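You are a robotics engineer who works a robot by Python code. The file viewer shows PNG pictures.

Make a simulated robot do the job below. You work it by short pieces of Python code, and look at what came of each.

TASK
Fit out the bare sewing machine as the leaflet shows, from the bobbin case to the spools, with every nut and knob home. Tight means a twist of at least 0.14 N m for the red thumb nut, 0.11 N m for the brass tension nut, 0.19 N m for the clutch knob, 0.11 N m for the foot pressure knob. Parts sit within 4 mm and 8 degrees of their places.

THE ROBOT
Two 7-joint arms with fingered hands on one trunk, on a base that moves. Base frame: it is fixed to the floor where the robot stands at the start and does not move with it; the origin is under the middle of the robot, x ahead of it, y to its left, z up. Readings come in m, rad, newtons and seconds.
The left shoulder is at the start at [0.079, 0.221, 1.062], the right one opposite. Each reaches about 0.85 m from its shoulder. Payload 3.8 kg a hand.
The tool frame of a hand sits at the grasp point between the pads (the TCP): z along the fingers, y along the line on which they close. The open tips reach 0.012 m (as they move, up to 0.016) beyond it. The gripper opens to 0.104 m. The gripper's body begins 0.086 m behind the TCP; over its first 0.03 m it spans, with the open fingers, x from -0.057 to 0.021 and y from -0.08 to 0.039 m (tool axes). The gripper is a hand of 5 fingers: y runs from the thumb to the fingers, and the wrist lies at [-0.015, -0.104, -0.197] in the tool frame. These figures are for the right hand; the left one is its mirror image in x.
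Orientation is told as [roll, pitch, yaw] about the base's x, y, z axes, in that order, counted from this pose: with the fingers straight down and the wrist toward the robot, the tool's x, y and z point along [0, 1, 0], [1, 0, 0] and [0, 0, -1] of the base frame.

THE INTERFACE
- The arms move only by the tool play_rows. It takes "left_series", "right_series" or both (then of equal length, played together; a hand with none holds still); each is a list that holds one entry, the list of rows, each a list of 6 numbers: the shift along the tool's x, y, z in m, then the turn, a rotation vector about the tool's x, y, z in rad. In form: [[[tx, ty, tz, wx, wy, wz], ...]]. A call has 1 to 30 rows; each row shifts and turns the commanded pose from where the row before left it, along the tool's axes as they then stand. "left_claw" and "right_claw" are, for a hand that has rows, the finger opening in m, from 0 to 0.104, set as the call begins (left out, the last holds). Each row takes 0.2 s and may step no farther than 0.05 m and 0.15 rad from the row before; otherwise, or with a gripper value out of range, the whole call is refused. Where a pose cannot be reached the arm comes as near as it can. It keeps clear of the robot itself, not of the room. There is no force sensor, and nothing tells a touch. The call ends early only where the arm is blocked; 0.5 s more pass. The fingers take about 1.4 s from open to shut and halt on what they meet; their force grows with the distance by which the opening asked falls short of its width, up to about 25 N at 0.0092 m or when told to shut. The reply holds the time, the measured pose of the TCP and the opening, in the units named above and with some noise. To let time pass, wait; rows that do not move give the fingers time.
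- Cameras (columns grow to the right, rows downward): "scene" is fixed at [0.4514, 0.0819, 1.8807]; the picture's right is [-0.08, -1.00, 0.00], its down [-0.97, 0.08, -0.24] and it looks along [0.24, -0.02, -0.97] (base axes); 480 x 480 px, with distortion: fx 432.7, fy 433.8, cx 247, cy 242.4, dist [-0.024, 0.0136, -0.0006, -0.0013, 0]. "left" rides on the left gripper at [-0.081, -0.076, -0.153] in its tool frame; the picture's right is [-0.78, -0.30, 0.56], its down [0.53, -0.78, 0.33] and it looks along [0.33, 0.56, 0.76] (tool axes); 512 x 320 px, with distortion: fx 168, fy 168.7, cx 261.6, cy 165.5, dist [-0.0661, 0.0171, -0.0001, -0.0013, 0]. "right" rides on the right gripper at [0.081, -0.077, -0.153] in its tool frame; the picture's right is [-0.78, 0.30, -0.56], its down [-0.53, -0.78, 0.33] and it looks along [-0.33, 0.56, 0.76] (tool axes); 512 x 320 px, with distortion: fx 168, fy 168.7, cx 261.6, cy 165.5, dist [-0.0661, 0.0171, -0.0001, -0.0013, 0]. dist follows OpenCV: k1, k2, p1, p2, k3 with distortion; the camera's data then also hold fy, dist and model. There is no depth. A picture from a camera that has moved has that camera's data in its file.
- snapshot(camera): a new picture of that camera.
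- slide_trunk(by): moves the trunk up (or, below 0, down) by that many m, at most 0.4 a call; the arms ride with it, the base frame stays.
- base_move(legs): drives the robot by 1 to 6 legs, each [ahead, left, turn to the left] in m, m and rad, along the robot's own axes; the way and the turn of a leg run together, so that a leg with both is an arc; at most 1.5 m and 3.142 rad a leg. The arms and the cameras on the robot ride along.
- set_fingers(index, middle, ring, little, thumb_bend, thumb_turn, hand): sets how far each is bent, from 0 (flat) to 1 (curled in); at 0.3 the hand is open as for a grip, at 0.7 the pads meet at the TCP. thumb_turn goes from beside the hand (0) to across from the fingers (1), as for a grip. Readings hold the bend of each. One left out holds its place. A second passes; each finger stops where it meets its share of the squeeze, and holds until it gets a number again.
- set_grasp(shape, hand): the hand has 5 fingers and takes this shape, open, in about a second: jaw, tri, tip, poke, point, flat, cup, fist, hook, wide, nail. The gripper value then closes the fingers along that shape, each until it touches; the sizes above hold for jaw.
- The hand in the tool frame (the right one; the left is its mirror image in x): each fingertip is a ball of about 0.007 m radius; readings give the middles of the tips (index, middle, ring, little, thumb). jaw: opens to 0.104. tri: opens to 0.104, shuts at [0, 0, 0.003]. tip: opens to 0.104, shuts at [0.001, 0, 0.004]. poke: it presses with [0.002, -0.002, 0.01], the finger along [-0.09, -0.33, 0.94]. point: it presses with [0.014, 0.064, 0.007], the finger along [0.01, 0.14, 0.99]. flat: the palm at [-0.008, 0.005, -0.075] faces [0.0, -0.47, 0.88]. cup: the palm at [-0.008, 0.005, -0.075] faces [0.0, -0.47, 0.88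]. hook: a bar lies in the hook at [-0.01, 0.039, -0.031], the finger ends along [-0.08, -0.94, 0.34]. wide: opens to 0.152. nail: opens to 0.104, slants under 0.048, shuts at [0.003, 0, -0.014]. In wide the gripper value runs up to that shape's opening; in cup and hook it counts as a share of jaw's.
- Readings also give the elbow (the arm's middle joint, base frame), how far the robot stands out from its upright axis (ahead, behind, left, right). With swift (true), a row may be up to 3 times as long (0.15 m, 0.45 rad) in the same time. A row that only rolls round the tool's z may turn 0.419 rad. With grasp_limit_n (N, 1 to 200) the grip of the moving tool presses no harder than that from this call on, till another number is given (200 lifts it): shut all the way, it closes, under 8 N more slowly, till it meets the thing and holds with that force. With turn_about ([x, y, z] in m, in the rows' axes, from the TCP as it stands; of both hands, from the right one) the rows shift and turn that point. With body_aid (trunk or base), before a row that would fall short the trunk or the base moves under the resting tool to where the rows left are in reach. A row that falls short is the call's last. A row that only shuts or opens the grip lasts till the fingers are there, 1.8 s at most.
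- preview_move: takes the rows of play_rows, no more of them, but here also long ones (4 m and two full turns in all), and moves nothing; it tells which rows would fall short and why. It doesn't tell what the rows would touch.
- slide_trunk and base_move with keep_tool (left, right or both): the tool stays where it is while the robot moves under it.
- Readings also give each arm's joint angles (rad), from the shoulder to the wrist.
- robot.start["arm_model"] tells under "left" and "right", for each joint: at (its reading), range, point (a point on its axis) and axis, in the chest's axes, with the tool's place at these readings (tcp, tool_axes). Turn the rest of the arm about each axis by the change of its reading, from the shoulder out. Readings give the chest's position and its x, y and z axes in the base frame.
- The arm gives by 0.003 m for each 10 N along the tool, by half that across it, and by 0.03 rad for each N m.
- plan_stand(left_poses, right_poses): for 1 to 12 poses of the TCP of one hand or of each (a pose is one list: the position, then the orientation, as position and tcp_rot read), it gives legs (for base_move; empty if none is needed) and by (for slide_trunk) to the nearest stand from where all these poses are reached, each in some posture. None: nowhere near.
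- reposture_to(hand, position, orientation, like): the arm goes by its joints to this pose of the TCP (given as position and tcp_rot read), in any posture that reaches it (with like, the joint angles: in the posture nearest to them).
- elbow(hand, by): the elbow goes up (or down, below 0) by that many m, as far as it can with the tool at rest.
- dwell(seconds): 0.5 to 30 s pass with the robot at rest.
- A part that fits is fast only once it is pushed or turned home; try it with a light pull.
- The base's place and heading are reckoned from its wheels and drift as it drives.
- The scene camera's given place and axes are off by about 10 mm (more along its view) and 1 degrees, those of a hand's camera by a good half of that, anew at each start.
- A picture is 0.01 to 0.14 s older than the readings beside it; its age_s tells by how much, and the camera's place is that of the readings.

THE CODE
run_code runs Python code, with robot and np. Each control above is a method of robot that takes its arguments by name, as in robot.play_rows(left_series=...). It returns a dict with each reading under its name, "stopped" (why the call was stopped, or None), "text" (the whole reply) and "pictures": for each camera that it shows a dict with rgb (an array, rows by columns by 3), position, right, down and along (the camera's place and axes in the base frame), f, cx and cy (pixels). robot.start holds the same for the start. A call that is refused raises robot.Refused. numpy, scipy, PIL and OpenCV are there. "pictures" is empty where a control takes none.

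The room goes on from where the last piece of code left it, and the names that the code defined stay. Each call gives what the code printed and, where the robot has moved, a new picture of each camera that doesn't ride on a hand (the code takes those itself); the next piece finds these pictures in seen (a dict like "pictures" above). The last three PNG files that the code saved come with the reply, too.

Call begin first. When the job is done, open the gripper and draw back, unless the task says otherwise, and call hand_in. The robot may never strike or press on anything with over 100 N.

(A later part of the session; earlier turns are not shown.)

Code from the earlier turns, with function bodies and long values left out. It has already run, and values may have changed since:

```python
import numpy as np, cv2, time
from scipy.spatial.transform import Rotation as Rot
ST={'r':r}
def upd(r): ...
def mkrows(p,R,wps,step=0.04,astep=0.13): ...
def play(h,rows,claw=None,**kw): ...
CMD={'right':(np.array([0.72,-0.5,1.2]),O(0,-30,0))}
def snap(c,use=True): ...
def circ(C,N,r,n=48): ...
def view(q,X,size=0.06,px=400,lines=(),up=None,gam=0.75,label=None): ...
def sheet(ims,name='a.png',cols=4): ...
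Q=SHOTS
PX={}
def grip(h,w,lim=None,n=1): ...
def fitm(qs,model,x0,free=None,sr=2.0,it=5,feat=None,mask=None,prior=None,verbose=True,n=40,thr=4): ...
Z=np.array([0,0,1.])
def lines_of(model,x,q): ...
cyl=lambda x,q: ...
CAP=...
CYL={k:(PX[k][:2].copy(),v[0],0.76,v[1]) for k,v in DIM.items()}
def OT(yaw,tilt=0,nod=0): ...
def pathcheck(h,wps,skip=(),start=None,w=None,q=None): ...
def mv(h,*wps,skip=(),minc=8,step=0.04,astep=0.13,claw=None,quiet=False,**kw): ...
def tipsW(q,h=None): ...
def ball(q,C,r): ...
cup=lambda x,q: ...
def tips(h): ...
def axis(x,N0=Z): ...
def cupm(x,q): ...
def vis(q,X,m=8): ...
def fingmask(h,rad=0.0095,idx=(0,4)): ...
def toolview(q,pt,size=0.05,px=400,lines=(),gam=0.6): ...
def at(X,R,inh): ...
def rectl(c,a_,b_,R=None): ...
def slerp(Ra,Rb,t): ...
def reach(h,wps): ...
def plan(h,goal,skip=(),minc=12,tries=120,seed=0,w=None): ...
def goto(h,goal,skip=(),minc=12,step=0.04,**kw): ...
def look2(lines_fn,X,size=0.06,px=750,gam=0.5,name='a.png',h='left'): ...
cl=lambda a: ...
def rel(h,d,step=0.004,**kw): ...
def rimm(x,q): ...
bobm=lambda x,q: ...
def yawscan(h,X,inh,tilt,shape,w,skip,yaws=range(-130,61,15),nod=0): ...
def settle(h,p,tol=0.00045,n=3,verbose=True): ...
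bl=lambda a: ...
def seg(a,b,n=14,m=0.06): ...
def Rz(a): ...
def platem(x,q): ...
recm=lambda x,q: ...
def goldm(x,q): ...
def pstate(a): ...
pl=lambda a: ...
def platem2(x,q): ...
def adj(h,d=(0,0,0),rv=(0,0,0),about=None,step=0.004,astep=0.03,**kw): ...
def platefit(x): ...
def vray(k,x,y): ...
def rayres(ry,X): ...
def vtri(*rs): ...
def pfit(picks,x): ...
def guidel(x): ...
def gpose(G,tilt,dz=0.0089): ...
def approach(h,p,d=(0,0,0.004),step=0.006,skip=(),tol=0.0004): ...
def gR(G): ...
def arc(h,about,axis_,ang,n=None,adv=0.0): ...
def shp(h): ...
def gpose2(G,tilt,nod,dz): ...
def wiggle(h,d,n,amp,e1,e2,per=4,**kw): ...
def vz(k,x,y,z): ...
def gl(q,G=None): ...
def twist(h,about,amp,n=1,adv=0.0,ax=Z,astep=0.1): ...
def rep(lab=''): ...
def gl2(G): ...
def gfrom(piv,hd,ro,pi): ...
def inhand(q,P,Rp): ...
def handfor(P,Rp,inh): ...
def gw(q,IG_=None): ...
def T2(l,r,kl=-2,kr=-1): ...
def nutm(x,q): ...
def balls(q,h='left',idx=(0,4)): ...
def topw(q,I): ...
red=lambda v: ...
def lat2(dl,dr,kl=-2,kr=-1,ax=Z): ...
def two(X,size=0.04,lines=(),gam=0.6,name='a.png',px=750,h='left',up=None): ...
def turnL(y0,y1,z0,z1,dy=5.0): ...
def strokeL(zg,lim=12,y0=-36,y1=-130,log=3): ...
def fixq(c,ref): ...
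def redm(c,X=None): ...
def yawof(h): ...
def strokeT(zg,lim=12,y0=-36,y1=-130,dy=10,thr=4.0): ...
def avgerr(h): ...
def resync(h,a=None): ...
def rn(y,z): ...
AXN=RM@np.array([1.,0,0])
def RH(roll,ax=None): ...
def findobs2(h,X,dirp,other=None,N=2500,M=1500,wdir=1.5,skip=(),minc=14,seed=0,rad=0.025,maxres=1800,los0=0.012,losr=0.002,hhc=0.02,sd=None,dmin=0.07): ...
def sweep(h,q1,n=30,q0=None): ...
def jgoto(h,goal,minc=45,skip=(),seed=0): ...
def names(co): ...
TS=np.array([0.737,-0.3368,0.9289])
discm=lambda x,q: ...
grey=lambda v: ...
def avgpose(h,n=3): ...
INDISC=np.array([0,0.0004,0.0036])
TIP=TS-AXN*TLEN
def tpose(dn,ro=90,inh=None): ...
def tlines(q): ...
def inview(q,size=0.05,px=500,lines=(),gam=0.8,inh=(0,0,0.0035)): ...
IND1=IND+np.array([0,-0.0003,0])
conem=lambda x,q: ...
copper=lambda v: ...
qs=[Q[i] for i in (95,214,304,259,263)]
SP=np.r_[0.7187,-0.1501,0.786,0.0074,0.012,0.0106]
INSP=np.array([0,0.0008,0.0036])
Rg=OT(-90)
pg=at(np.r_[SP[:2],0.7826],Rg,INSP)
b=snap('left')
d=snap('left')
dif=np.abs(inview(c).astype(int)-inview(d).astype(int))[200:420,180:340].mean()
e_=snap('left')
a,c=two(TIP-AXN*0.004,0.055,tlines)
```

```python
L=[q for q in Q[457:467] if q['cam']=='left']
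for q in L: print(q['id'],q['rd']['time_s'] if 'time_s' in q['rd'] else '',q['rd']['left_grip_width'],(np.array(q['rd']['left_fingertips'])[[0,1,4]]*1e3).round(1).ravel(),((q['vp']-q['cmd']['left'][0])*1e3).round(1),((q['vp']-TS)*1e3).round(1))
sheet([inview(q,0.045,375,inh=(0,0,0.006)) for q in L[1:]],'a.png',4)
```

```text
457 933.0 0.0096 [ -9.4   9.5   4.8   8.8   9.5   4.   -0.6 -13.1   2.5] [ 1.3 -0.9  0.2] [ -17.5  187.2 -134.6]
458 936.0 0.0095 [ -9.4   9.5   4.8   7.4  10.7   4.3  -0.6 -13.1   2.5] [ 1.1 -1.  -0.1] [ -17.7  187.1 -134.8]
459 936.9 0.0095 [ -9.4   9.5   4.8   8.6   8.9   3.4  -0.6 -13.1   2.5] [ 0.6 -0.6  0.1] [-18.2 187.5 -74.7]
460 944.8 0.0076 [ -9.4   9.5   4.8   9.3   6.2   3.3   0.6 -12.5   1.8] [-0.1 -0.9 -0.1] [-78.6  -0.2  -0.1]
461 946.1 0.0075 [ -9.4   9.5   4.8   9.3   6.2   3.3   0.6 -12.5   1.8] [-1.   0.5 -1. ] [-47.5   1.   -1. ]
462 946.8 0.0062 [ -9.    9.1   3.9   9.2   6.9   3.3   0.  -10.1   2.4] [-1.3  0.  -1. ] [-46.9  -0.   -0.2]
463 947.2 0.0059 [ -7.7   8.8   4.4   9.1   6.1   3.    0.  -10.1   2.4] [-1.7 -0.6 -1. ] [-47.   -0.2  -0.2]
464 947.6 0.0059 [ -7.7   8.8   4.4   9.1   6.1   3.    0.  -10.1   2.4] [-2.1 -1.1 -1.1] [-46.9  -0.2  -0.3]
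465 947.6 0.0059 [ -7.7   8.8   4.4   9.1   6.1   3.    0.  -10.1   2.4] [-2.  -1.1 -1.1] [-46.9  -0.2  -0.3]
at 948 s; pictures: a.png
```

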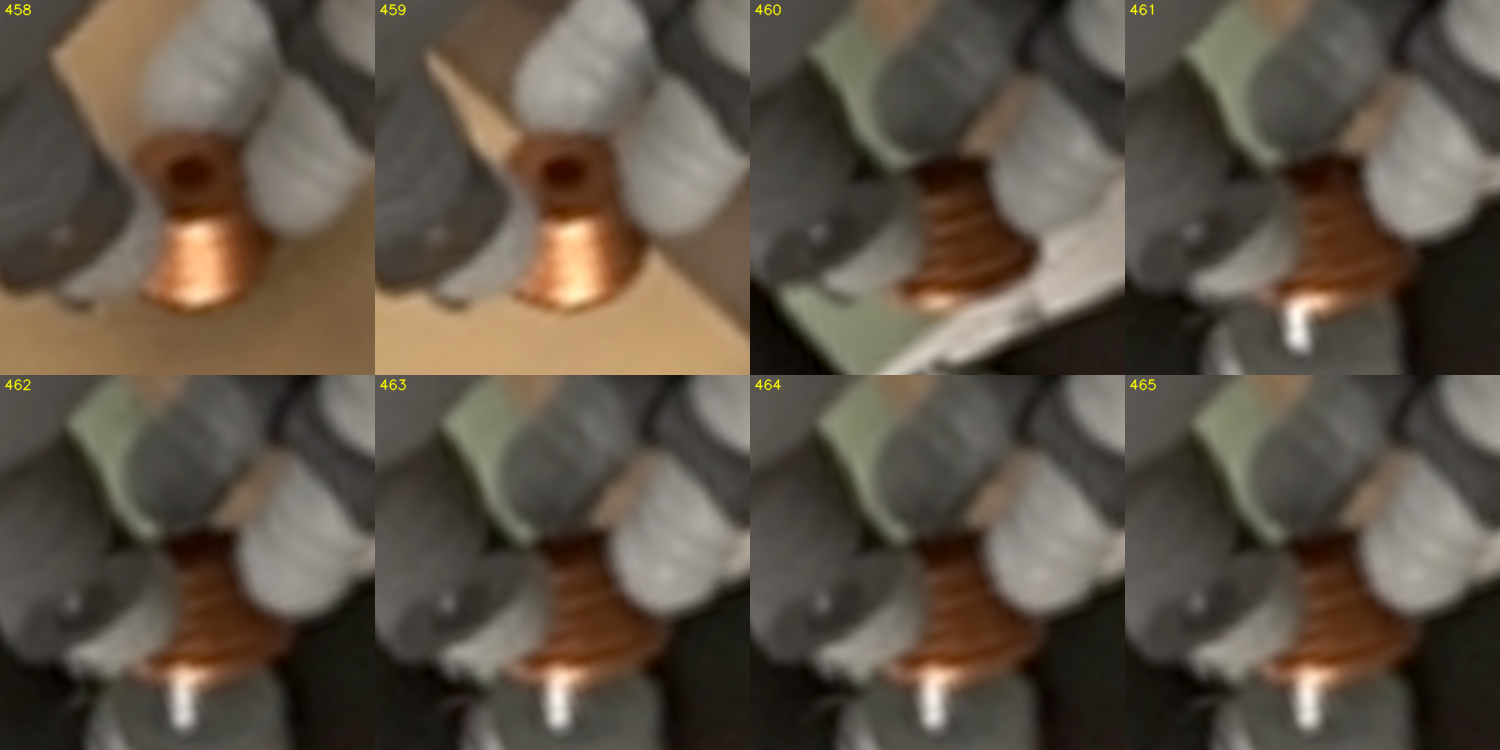

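```python
def spm(x,q):
    "x: wide-face centre, yaw, pitch of the wide-face normal"
    N=np.array([np.cos(x[4])*np.cos(x[3]),np.cos(x[4])*np.sin(x[3]),np.sin(x[4])]); C=np.array(x[:3])
    return [(circ(C,N,0.0105),'hull',0),(circ(C-N*0.012,N,0.0074),'hull',0)]
aP,cP=a,c
x0=np.r_[0.706,TS[1]+0.006,TS[2]-0.0003,np.radians(28),0]
def m2(q,P,j):
    T=tipsW(aP,'left')[[0,1,4]]; d=P-q['position']; D=np.linalg.norm(d,axis=1); d=d/D[:,None]; ok=np.ones(len(P),bool)
    for C in T:
        v=C-q['position']; ok&=np.linalg.norm(v-(d@v)[:,None]*d,axis=1)>0.0085
    return ok
xs=fitm([aP,cP],spm,x0,feat=copper,sr=3,mask=m2,prior=[.002,.002,.002,.2,.2]); print(np.degrees(xs[3:]),(xs[:3]-TIP)*1e3)
T=tipsW(aP,'left')[[0,1,4]]
N=np.array([np.cos(xs[4])*np.cos(xs[3]),np.cos(xs[4])*np.sin(xs[3]),np.sin(xs[4])])
for t in T: v=t-xs[:3]; print('axial %.1f radial %.1f'%(-v@N*1e3,np.linalg.norm(v-N*(v@N))*1e3))
sheet([view(q,TIP-AXN*0.006,0.045,750,lines_of(spm,xs,q)+[circ(xs[:3],N,0.0027),circ(TIP,AXN,0.0022)]+[ball(q,t,0.007) for t in T],gam=0.6) for q in(aP,cP)],'a.png',2)
```

```text
fit [ 0.7051 -0.3294  0.9289  0.5802  0.0897] n 60 med px 0.11
[33.241   5.1388] [-3.8947  7.165   0.0156]
axial 11.1 radial 10.5
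axial 20.4 radial 8.7
axial 12.3 radial 10.9
at 948 s; pictures: a.png
```

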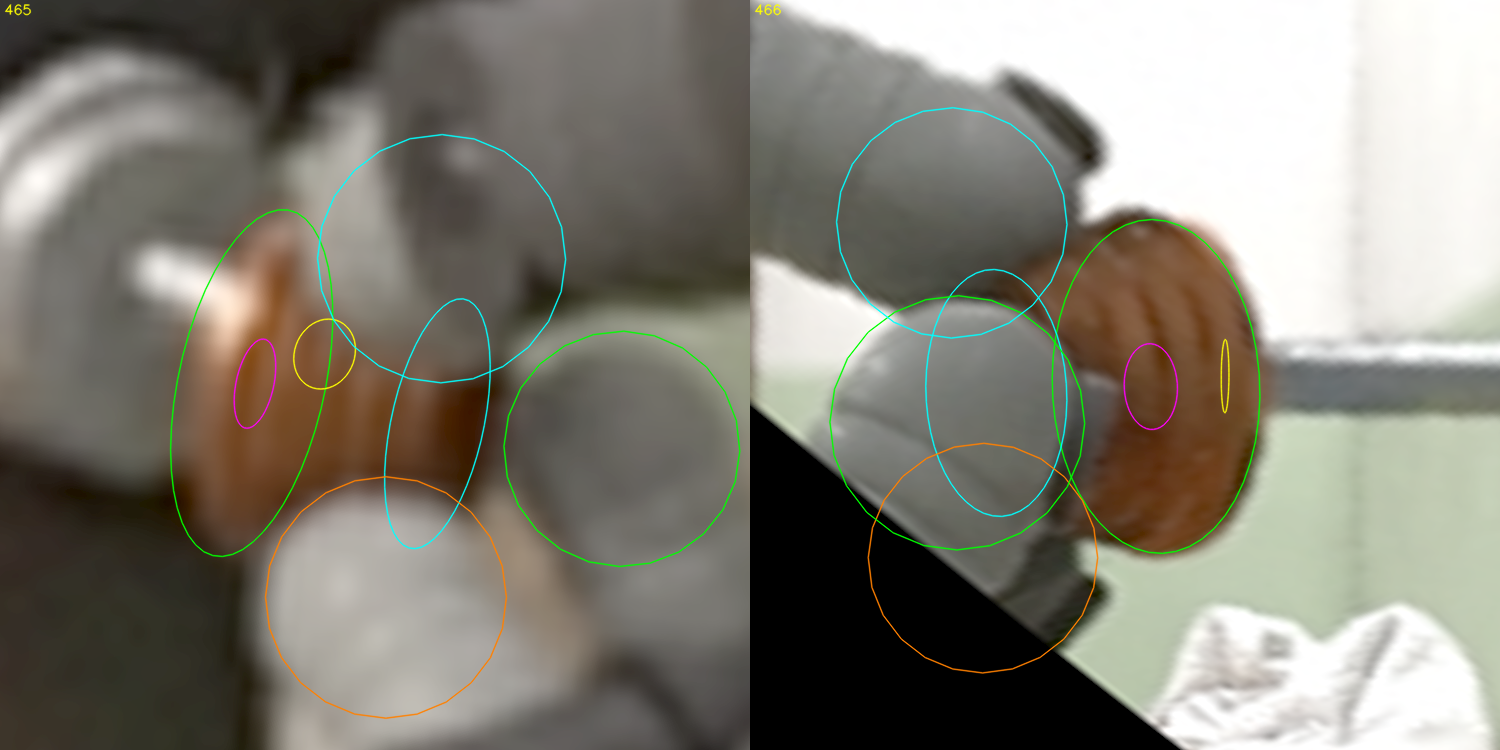

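```python
def sp_path(xs,q,gap=0.0008,n=6):
    "hand waypoints (actual poses) that bring the wide face square in front of the tip"
    N=np.array([np.cos(xs[4])*np.cos(xs[3]),np.cos(xs[4])*np.sin(xs[3]),np.sin(xs[4])]); C=xs[:3]
    rv=Rot.align_vectors([AXN],[N])[0].as_rotvec(); v=TIP-C; vin=v-N*(v@N); out=[]
    for i in range(1,n+1):
        s=i/n; dR=Rot.from_rotvec(rv*s).as_matrix(); Ns=dR@N; ang=np.arccos(np.clip(Ns@AXN,-1,1))
        Cs=TIP-dR@vin*(1-s)-Ns*(gap+0.0021*np.sin(ang)); out.append((Cs+dR@(q['vp']-C),dR@q['vR']))
    return out
W=sp_path(xs,aP); print([((w[0]-aP['vp'])*1e3).round(1) for w in W]); print(pathcheck('left',W,('tstud',)))
upd(robot.play_rows(left_series=[[[0,0,0,0,0,0]]],grasp_limit_n=4.0))
a,c=two(TIP-AXN*0.006,0.045,lambda q:lines_of(spm,xs,q)[:1]); print((a['vp']-aP['vp'])*1e3,(tips('left')[[0,1,4]]*1e3).round(1).ravel())
```

```text
[array([-1.5, -0.5,  0.1]), array([-0.8,  0.3,  0.4]), array([-0.2,  1. ,  0.7]), array([0.4, 1.6, 1. ]), array([1. , 2. , 1.3]), array([1.4, 2.4, 1.5])]
((26.8, 'tdisc', 'thumb'), (84.6, 'little', 'cam'), 0.0001)
nm 88 33 vp-cmd [-1.9 -1.  -1. ] w 0.0058 [ -8.9  10.4   3.5  -0.3 -12.6   2.5]
[0.1442 0.0864 0.1255] [ -8.9  10.4   3.5   9.1   6.1   3.   -0.3 -12.6   2.5]
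at 948 s; pictures: scene, a.png
```

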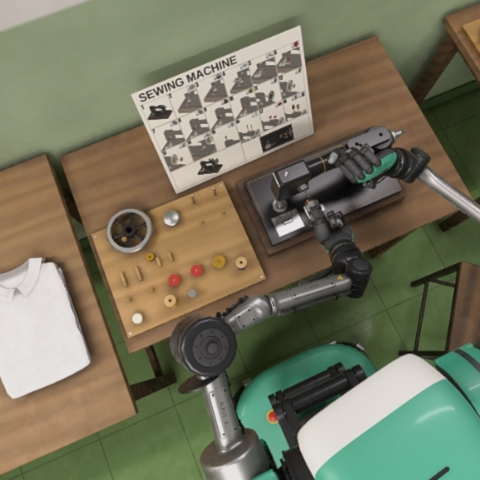

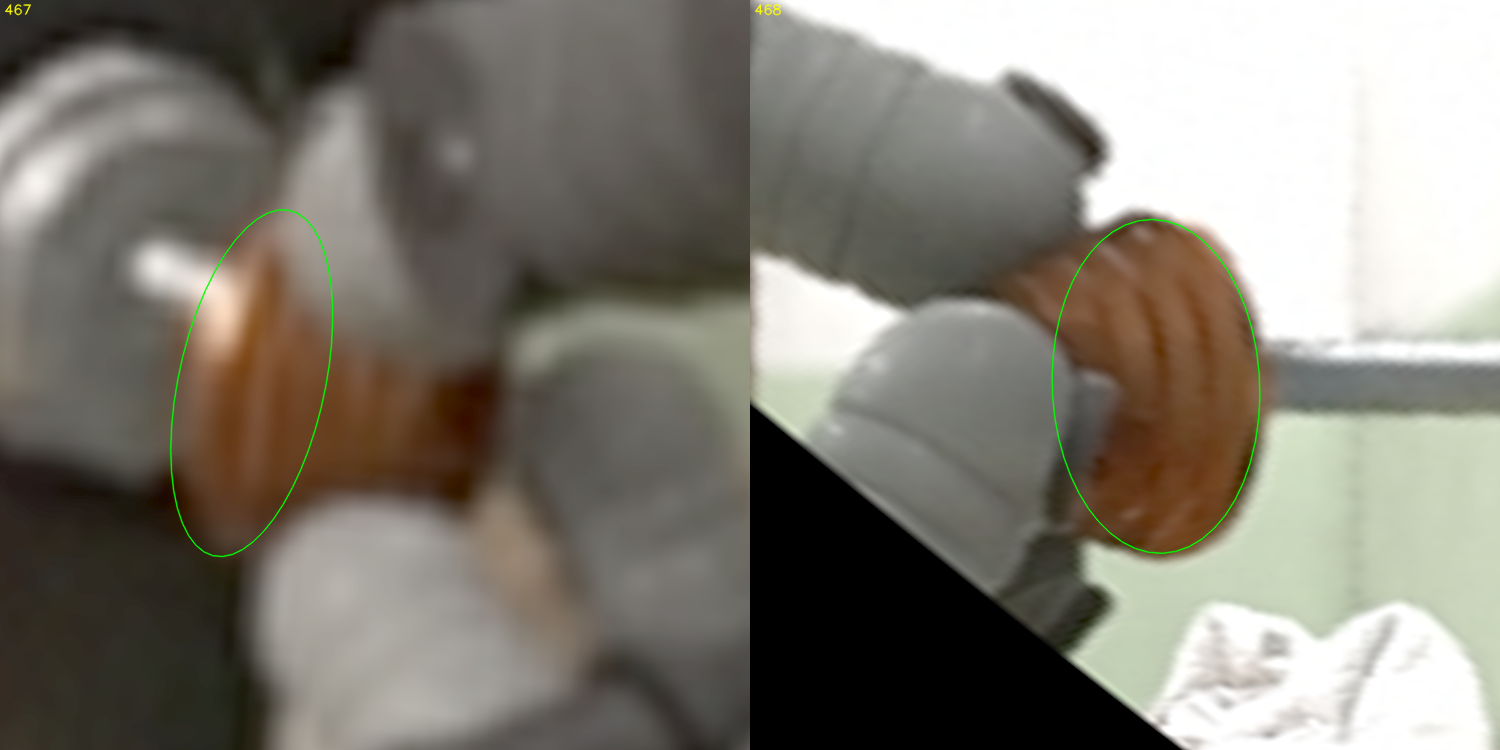

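```python
W=sp_path(xs,a,gap=0.0012)
r=play('left',mkrows(*CMD['left'],W,0.01,0.11)); CMD['left']=W[-1]
aQ,cQ=two(TIP-AXN*0.005,0.045,tlines); print((aQ['vp']-W[-1][0])*1e3,(tips('left')[[0,1,4]]*1e3).round(1).ravel())
```

```text
nm 63 33 vp-cmd [ 0.3  0.8 -0.6] w 0.0081 [ -9.2   8.8   3.7  -0.2 -13.4   2.5]
[ 0.265   0.8471 -0.6421] [ -9.2   8.8   3.7   9.3   6.1   3.2  -0.2 -13.4   2.5]
at 950 s; pictures: scene, a.png
```

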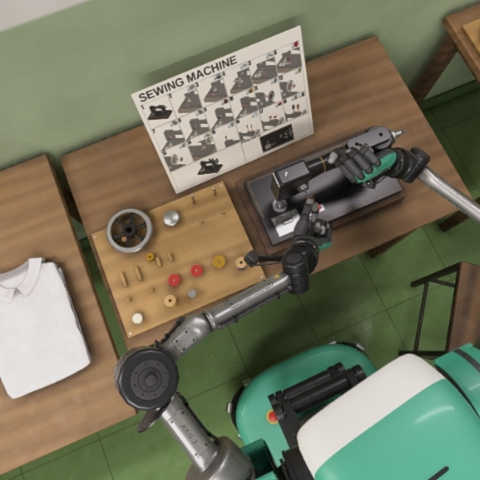

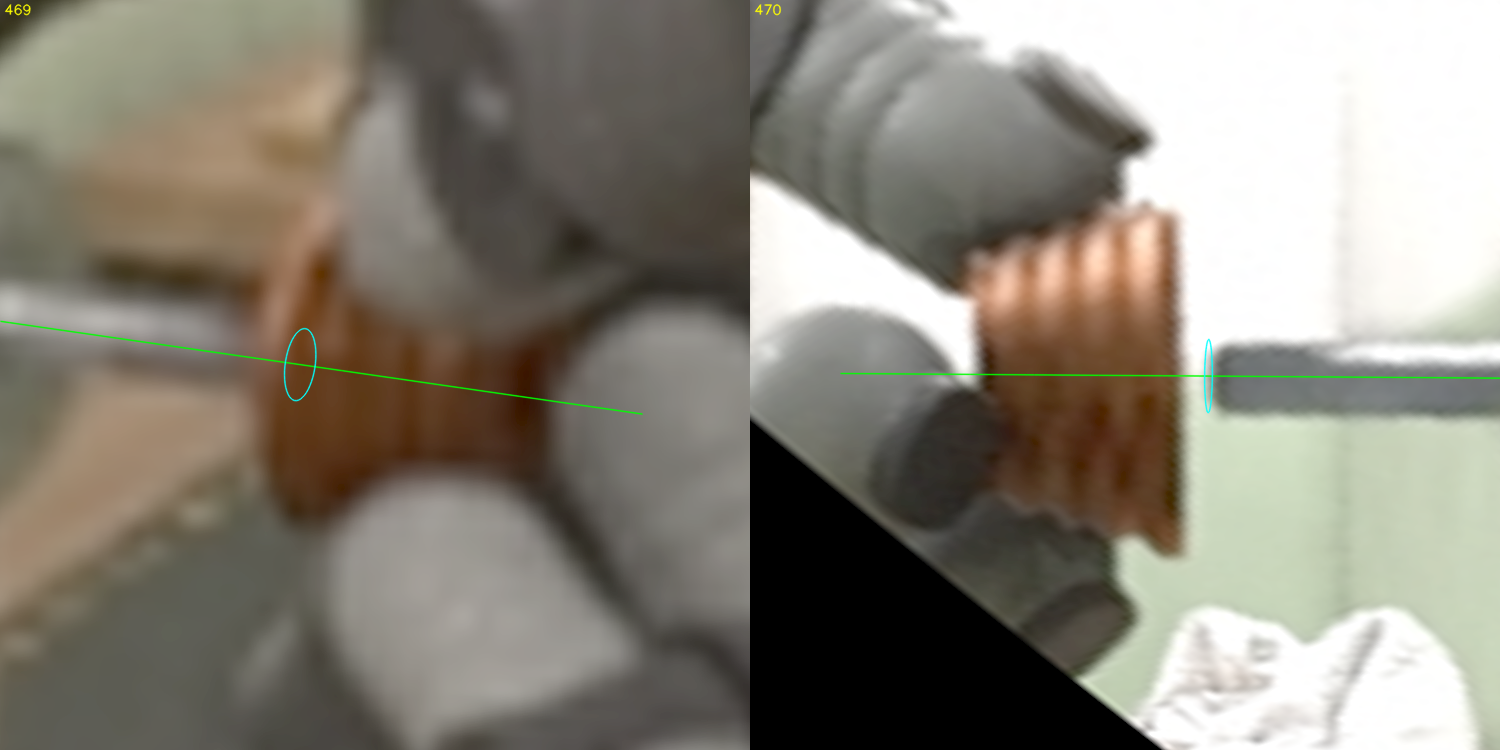

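```python
Lv=np.cross(Z,AXN)
rel('left',np.array([0,-0.0009,0.0004])+AXN*0.001,step=0.002)
wiggle('left',AXN*0.004,6,0.0004,Lv,Z)
a,c=two(TIP-AXN*0.003,0.045,tlines); print((a['vp']-aQ['vp'])*1e3)
```

```text
nm 61 33 vp-cmd [-2.4 -0.2 -1.3] w 0.0038 [ -9.2   8.8   3.7   0.9 -11.3   3.3]
[ 2.3165 -2.0178 -0.2535]
at 952 s; pictures: scene, a.png
```

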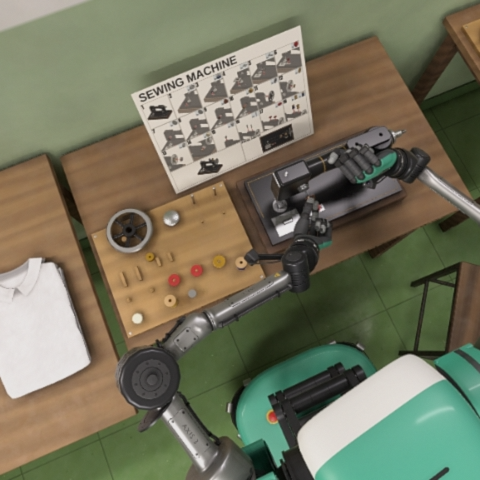

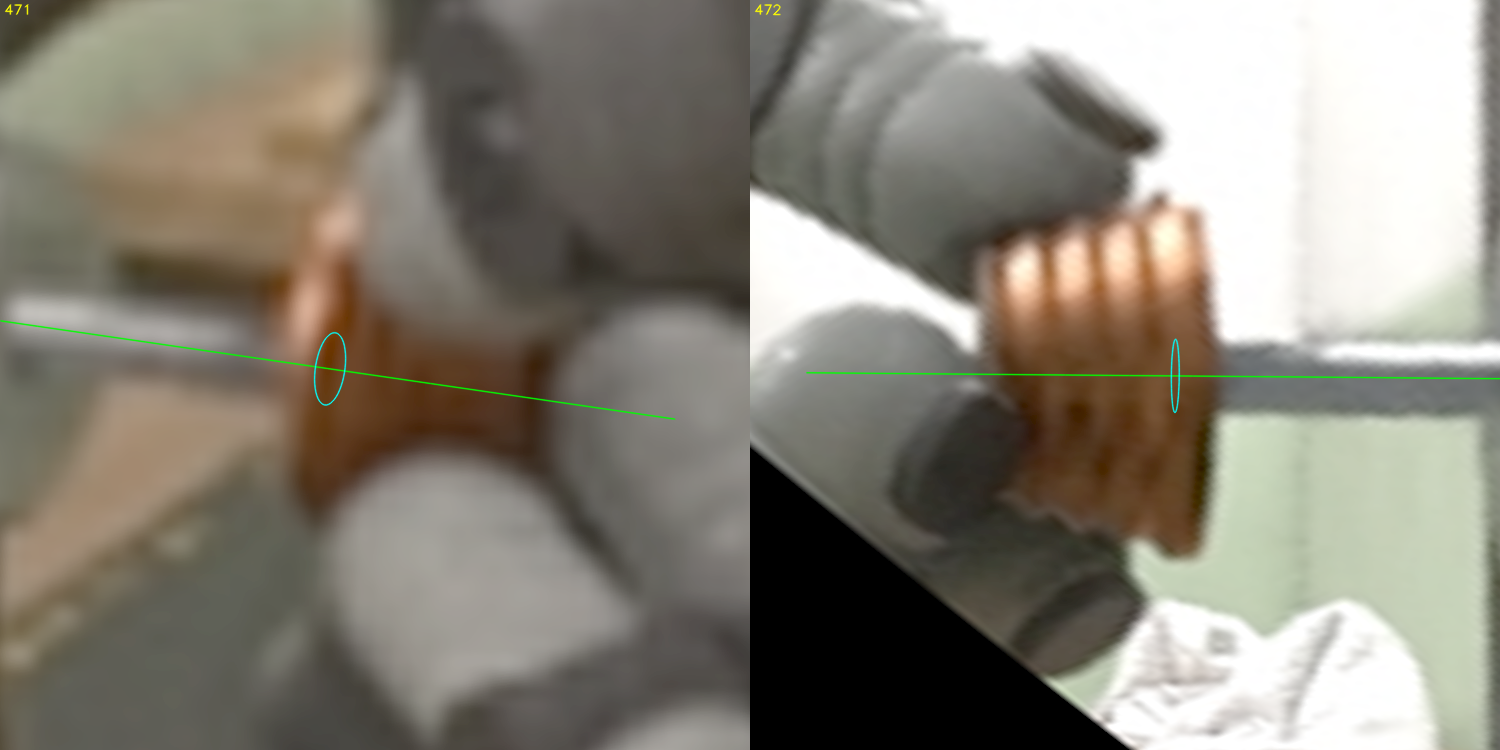

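```python
aR,cR=a,c
rel('left',-AXN*0.0038+np.array([0,0.0003,-0.0004]),step=0.002)
rel('left',np.array([0,0.0013,0.0]),step=0.002)
a,c=two(TIP-AXN*0.003,0.04,tlines); print((a['vp']-aR['vp'])*1e3)
sheet([view(q,TIP-AXN*0.003,0.04,750,gam=0.6) for q in(aR,aQ)],'b.png',2)
```

```text
nm 63 33 vp-cmd [ 0.4 -0.  -0.8] w 0.0035 [ -6.9   9.3   3.9  -1.2 -12.2   3. ]
[-0.9753  1.8126  0.0892]
at 954 s; pictures: scene, a.png, b.png
```

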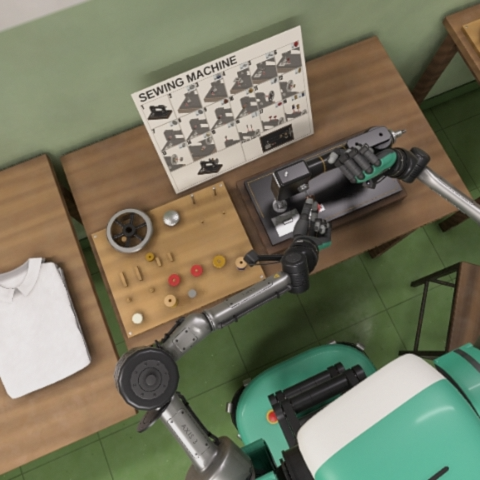

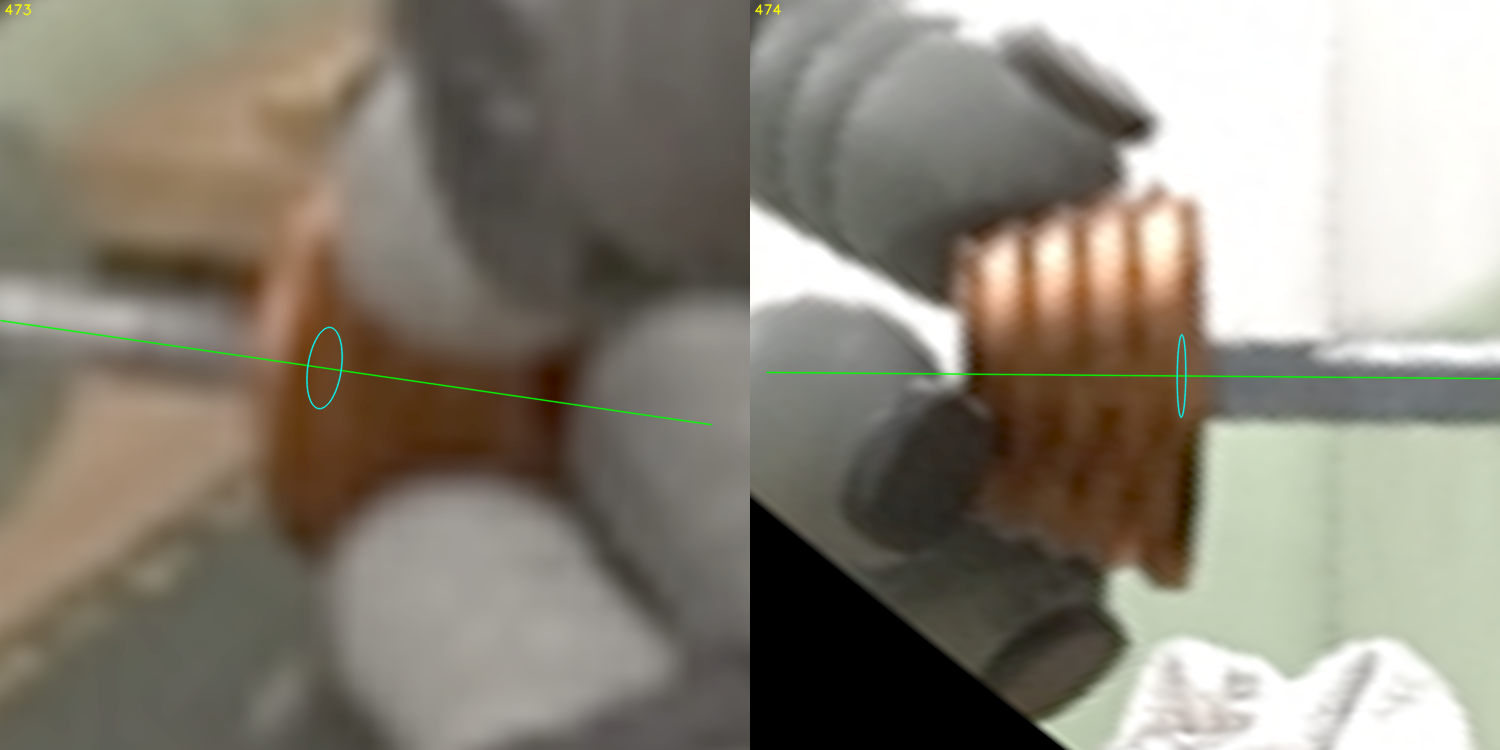

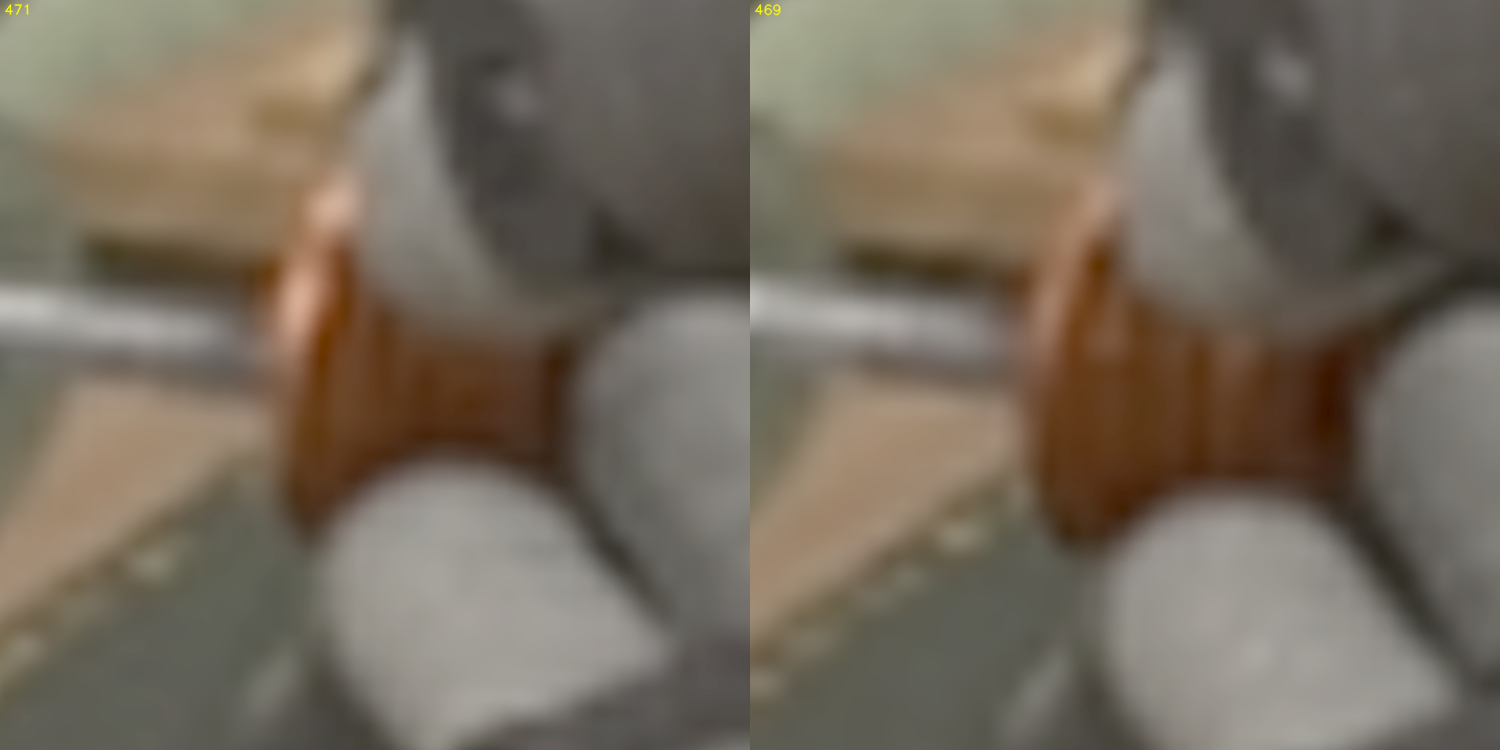

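```python
aS2=a
rel('left',np.array([0,0,0.0011]),step=0.002)
rel('left',AXN*0.0025,step=0.0008)
a,c=two(TIP-AXN*0.003,0.04,tlines); print((a['vp']-aS2['vp'])*1e3)
```

```text
nm 63 33 vp-cmd [-0.2  0.4 -1. ] w 0.0035 [ -6.9   9.3   3.9   0.4 -12.3   3.1]
[1.8621 0.4094 0.9124]
at 956 s; pictures: scene, a.png
```

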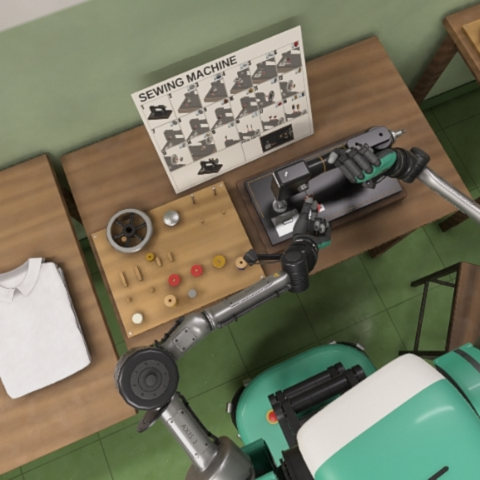

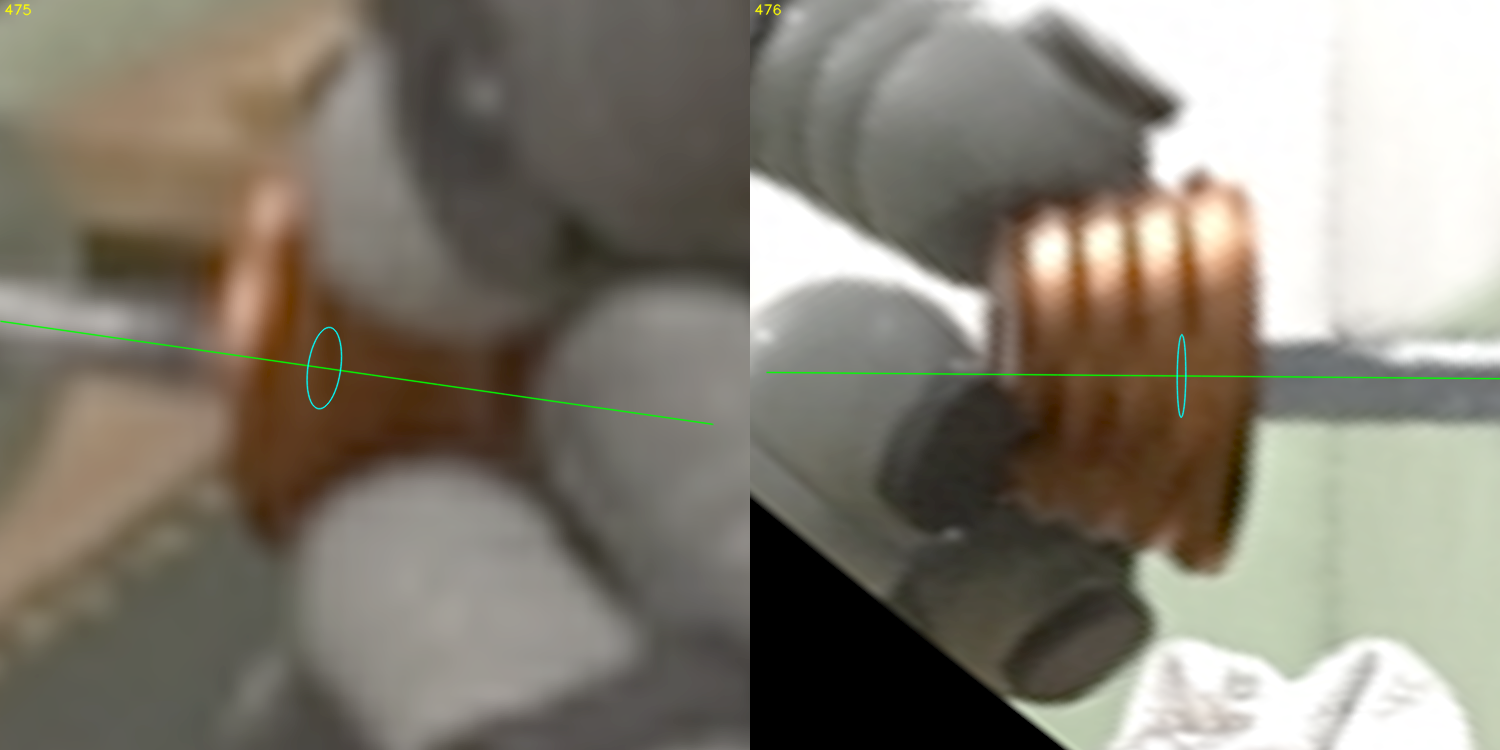

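```python
aS2=a
rel('left',np.array([0,0.0007,-0.0003])+AXN*0.001,step=0.001)
rel('left',AXN*0.005,step=0.001)
a,c=two(TIP+AXN*0.003,0.05,tlines); print((a['vp']-aS2['vp'])*1e3)
```

```text
nm 64 33 vp-cmd [-0.5 -0.1 -1.6] w 0.0035 [ -6.9   9.3   3.9   0.4 -12.3   3.1]
[ 5.7046  0.1511 -0.9024]
at 958 s; pictures: scene, a.png
```

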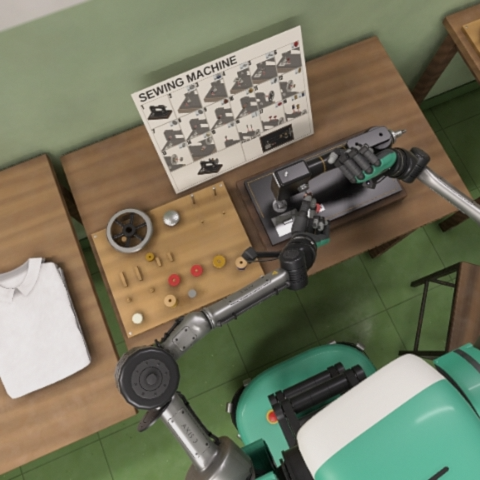

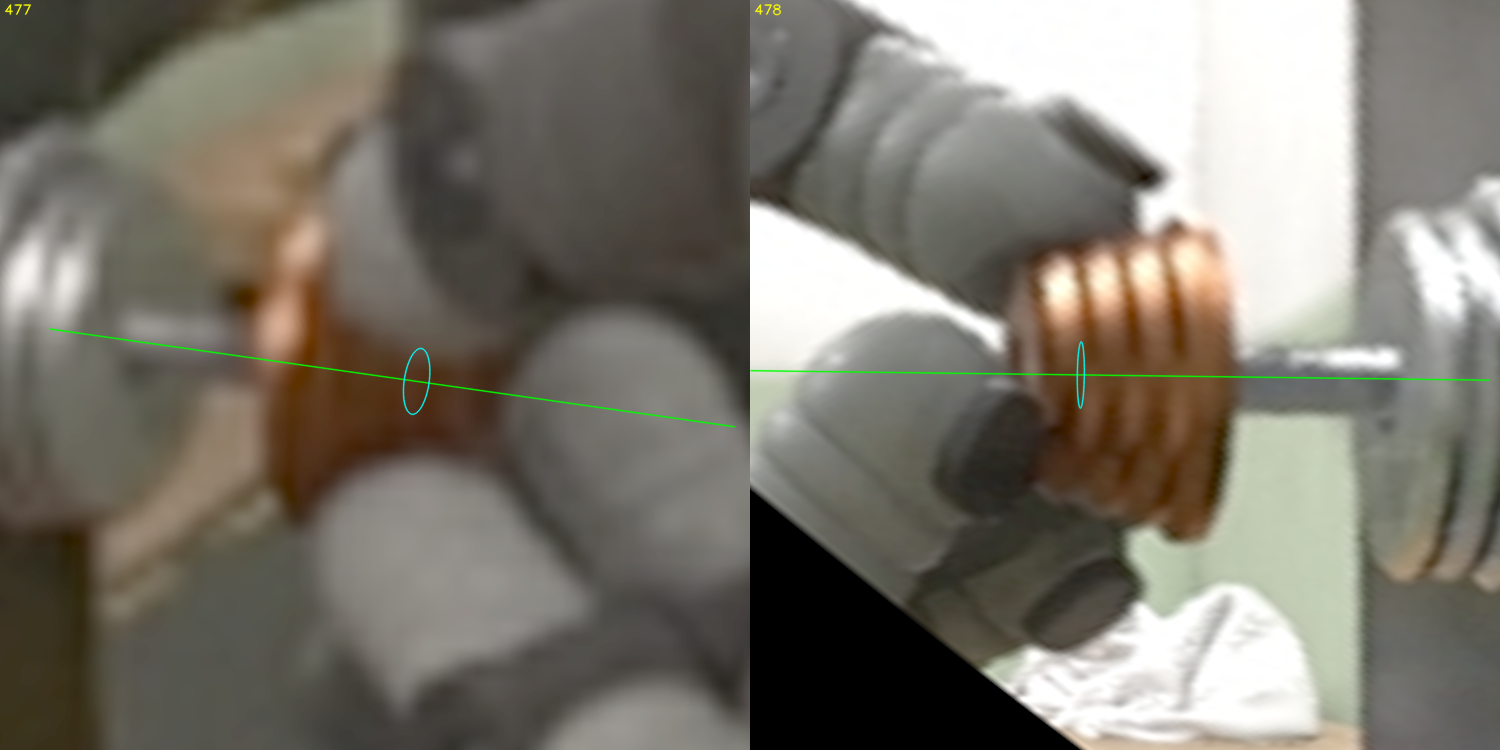

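```python
rel('left',AXN*0.006+np.array([0,0.0004,0.0003]),step=0.001); a=snap('left'); print((a['vp']-CMD['left'][0])*1e3); c0=snap('right')
grip('left',0.024,n=2); rel('left',-CMD['left'][1][:,2]*0.004-AXN*0.012,step=0.003); c1=snap('right')
IND=IND1.copy()
mv('left',tpose(0.042,165),skip=('tstud',),step=0.01); grip('left',0.0085,n=2); a=settle('left',tpose(0.040,165)[0]); c2=snap('right')
sheet([view(q,TS-AXN*0.02,0.05,500,gam=0.6) for q in(c0,c1,c2)],'a.png',3)
```

```text
[ 0.2377  0.0437 -1.1792]
mv left (26.4, 'tdisc', 'thumb') (80.8, 'little', 'cam')
settle err mm [-0.08 -0.3   0.2 ] nm 87 it 2
at 966 s; pictures: scene, a.png
```

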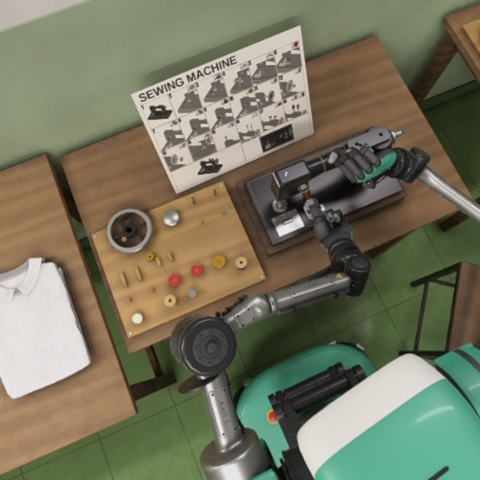

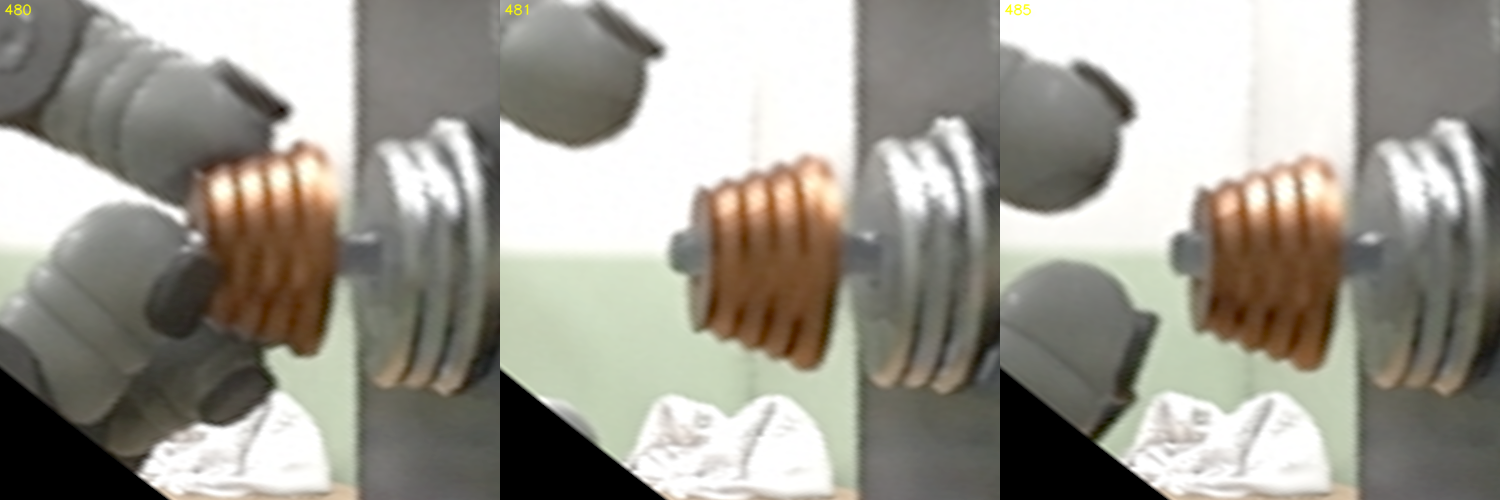

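```python
grip('left',0.005,n=2); T=tips('left')[[0,1,4]]; print(T*1e3)
IND=np.array([0,0.0013,0.0035])
a=settle('left',tpose(0.037,165)[0])
rel('left',tpose(0.026,165)[0]-a['vp'],step=0.0015); a=snap('left'); c0=snap('right'); print((a['vp']-CMD['left'][0])*1e3)
rel('left',tpose(0.0228,165)[0]-a['vp'],step=0.001); a=snap('left'); c1=snap('right'); print((a['vp']-CMD['left'][0])*1e3)
rel('left',-AXN*0.02,step=0.003); c2=snap('right')
sheet([view(q,TS-AXN*0.02,0.05,500,gam=0.6) for q in(c0,c1,c2)],'a.png',3)
```

```text
[[ -8.    9.4   3.9]
 [  9.    9.7   4.4]
 [  0.1 -10.2   3.4]]
settle err mm [-0.45 -0.18  0.38] nm 87 it 3
[-0.5246  0.2057 -1.789 ]
[-3.7962 -0.1929 -1.9958]
at 975 s; pictures: scene, a.png
```

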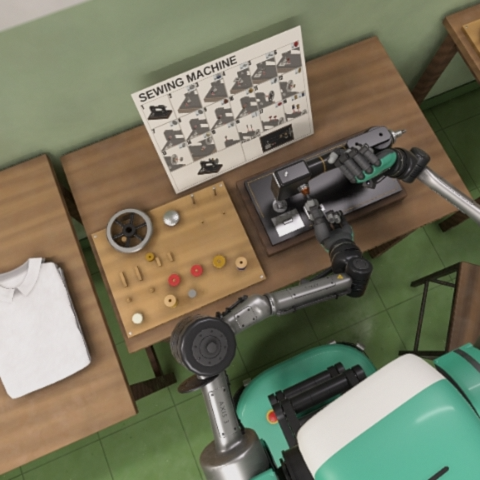

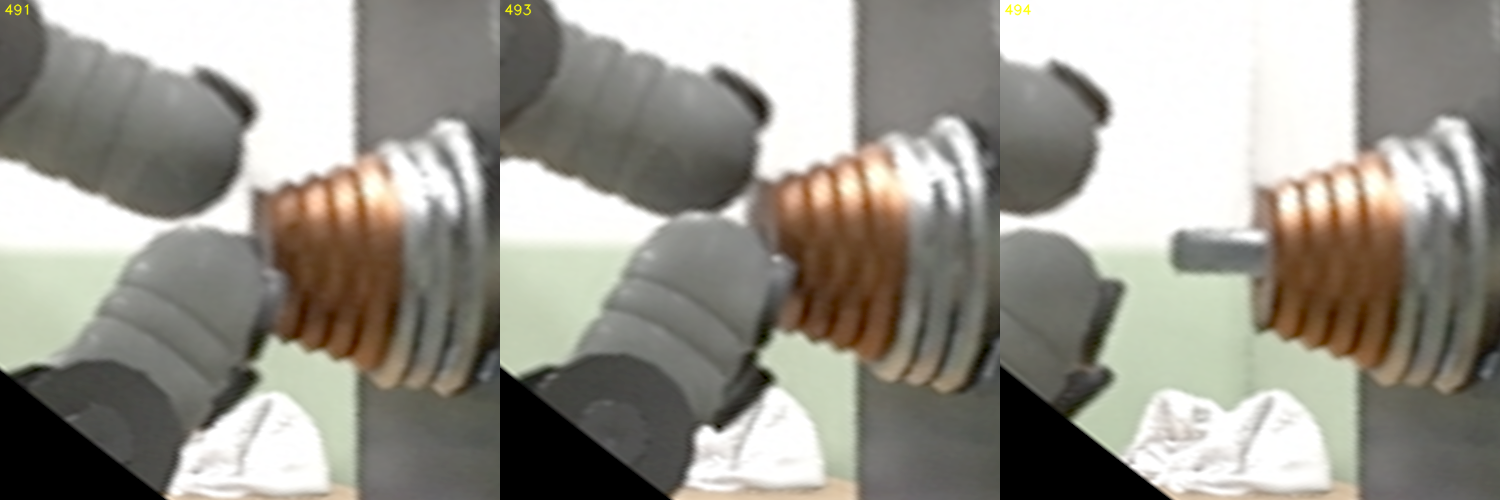

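```python
grip('left',0.03); rel('left',-AXN*0.03,step=0.01)
CAP['tspring']=(list(TS-AXN*0.018),list(TS),0.0095)
brass=lambda v:(v[...,1]-v[...,2])/(v.sum(-1)+30)*900
qs=[Q[i] for i in (272,304,79,423,388)]
BN=fitm(qs[:4],cyl,np.r_[PX['brassnut'],0.010,0.0104],feat=brass,sr=2,prior=[.002,.002,.001,.001,.001])
sheet([view(q,BN[:3]-[0,0,0.005],0.036,300,lines_of(cyl,BN,q)+[[BN[:3]]],gam=0.8) for q in qs]+[view(Q[i],PX['wheel'],0.15,300,[circ(PX['wheel'],Z,0.06),circ(PX['wheel'],Z,0.055)],gam=0.8) for i in (272,304,79,423,388)],'a.png',5)
for shape in ('tri','tip'):
    print(shape); yawscan('left',np.r_[BN[:2],0.7822],INDISC,0,shape,0.027,('brassnut',),yaws=range(-150,46,15))
```

```text
fit [0.7693 0.066  0.7861 0.0098 0.012 ] n 195 med px 0.32
tri
-150 [(-10.6, 'wheel', 'thumb'), (-8.9, 'railC', 'mid')] ik 0.0370 [ 1.81  0.23 -2.42  0.27  2.71 -1.86 -2.64]
-135 [(-8.0, 'wheel', 'thumb'), (-5.9, 'railC', 'index')] ik 0.1049 [ 1.79  0.27 -2.3   0.25  2.71 -1.83 -2.42]
-120 [(-8.5, 'railC', 'index'), (-1.5, 'wheel', 'thumb')] ik 0.0155 [ 1.68  0.13 -1.71  0.18  2.23 -1.86 -2.3 ]
-105 [(-9.5, 'railC', 'index'), (6.5, 'wheel', 'thumb')] ik 0.0002 [ 1.69  0.4  -1.6   0.33  2.21 -1.66 -1.92]
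-90 [(-5.6, 'railC', 'index'), (3.1, 'railB', 'thumb')] ik 0.0001 [ 1.67  0.66 -1.54  0.76  2.19 -1.4  -1.56]
-75 [(0.2, 'railC', 'index'), (2.1, 'railB', 'thumb')] ik 0.0000 [ 1.63  0.8  -1.49  1.01  2.1  -1.2  -1.25]
-60 [(4.6, 'railB', 'thumb'), (5.9, 'wheel', 'mid')] ik 0.0001 [ 1.6   0.91 -1.47  1.21  1.97 -1.01 -0.91]
-45 [(-3.1, 'wheel', 'mid'), (8.8, 'railB', 'thumb')] ik 0.0001 [ 1.58  0.98 -1.45  1.37  1.76 -0.88 -0.51]
-30 [(-10.2, 'wheel', 'mid'), (14.5, 'railB', 'thumb')] ik 0.0000 [ 1.55  1.02 -1.44  1.5   1.47 -0.83 -0.06]
-15 [(-13.3, 'wheel', 'mid'), (9.8, 'railC', 'thumb')] ik 0.0001 [ 1.52  1.03 -1.4   1.6   1.18 -0.88  0.4 ]
0 [(-14.5, 'wheel', 'mid'), (4.0, 'railC', 'thumb')] ik 0.0000 [ 1.48  1.   -1.36  1.65  0.95 -1.01  0.78]
15 [(-12.8, 'wheel', 'index'), (-2.1, 'railC', 'thumb')] ik 0.0001 [ 2.26  0.77 -2.41  1.67 -2.02  0.79 -1.73]
30 [(-14.5, 'wheel', 'index'), (-6.8, 'railC', 'thumb')] ik 0.3427 [ 2.32  0.19 -2.42  2.26  1.03 -1.58 -2.85]
45 [(-12.8, 'wheel', 'index'), (-10.9, 'railC', 'thumb')] ik 0.3016 [ 2.24  0.2  -2.42  2.06  1.09 -1.52 -2.85]
tip
-150 [(-10.6, 'wheel', 'thumb'), (-7.3, 'railC', 'index')] ik 0.0370 [ 1.81  0.23 -2.42  0.27  2.71 -1.86 -2.64]
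-135 [(-9.5, 'railC', 'index'), (-8.0, 'wheel', 'thumb')] ik 0.1049 [ 1.79  0.27 -2.3   0.25  2.71 -1.83 -2.42]
-120 [(-7.0, 'railC', 'index'), (-1.5, 'wheel', 'thumb')] ik 0.0155 [ 1.68  0.13 -1.71  0.18  2.23 -1.86 -2.3 ]
-105 [(-2.1, 'railC', 'index'), (6.3, 'railD', 'index')] ik 0.0002 [ 1.69  0.4  -1.6   0.33  2.21 -1.66 -1.92]
-90 [(3.1, 'railB', 'thumb'), (3.3, 'railC', 'index')] ik 0.0001 [ 1.67  0.66 -1.54  0.76  2.19 -1.4  -1.56]
-75 [(2.1, 'railB', 'thumb'), (8.6, 'railC', 'index')] ik 0.0000 [ 1.63  0.8  -1.49  1.01  2.1  -1.2  -1.25]
-60 [(4.6, 'railB', 'thumb'), (13.6, 'railC', 'index')] ik 0.0001 [ 1.6   0.91 -1.47  1.21  1.97 -1.01 -0.91]
-45 [(6.7, 'wheel', 'index'), (8.8, 'railB', 'thumb')] ik 0.0001 [ 1.58  0.98 -1.45  1.37  1.76 -0.88 -0.51]
-30 [(-1.2, 'wheel', 'index'), (14.5, 'railB', 'thumb')] ik 0.0000 [ 1.55  1.02 -1.44  1.5   1.47 -0.83 -0.06]
-15 [(-8.5, 'wheel', 'index'), (9.8, 'railC', 'thumb')] ik 0.0001 [ 1.52  1.03 -1.4   1.6   1.18 -0.88  0.4 ]
0 [(-11.8, 'wheel', 'index'), (4.0, 'railC', 'thumb')] ik 0.0000 [ 1.48  1.   -1.36  1.65  0.95 -1.01  0.78]
15 [(-13.3, 'wheel', 'index'), (-2.1, 'railC', 'thumb')] ik 0.0001 [ 2.26  0.77 -2.41  1.67 -2.02  0.79 -1.73]
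30 [(-11.8, 'wheel', 'index'), (-6.8, 'railC', 'thumb')] ik 0.3427 [ 2.32  0.19 -2.42  2.26  1.03 -1.58 -2.85]
45 [(-10.9, 'railC', 'thumb'), (-9.2, 'wheel', 'index')] ik 0.3016 [ 2.24  0.2  -2.42  2.06  1.09 -1.52 -2.85]
at 979 s; pictures: scene, a.png
```

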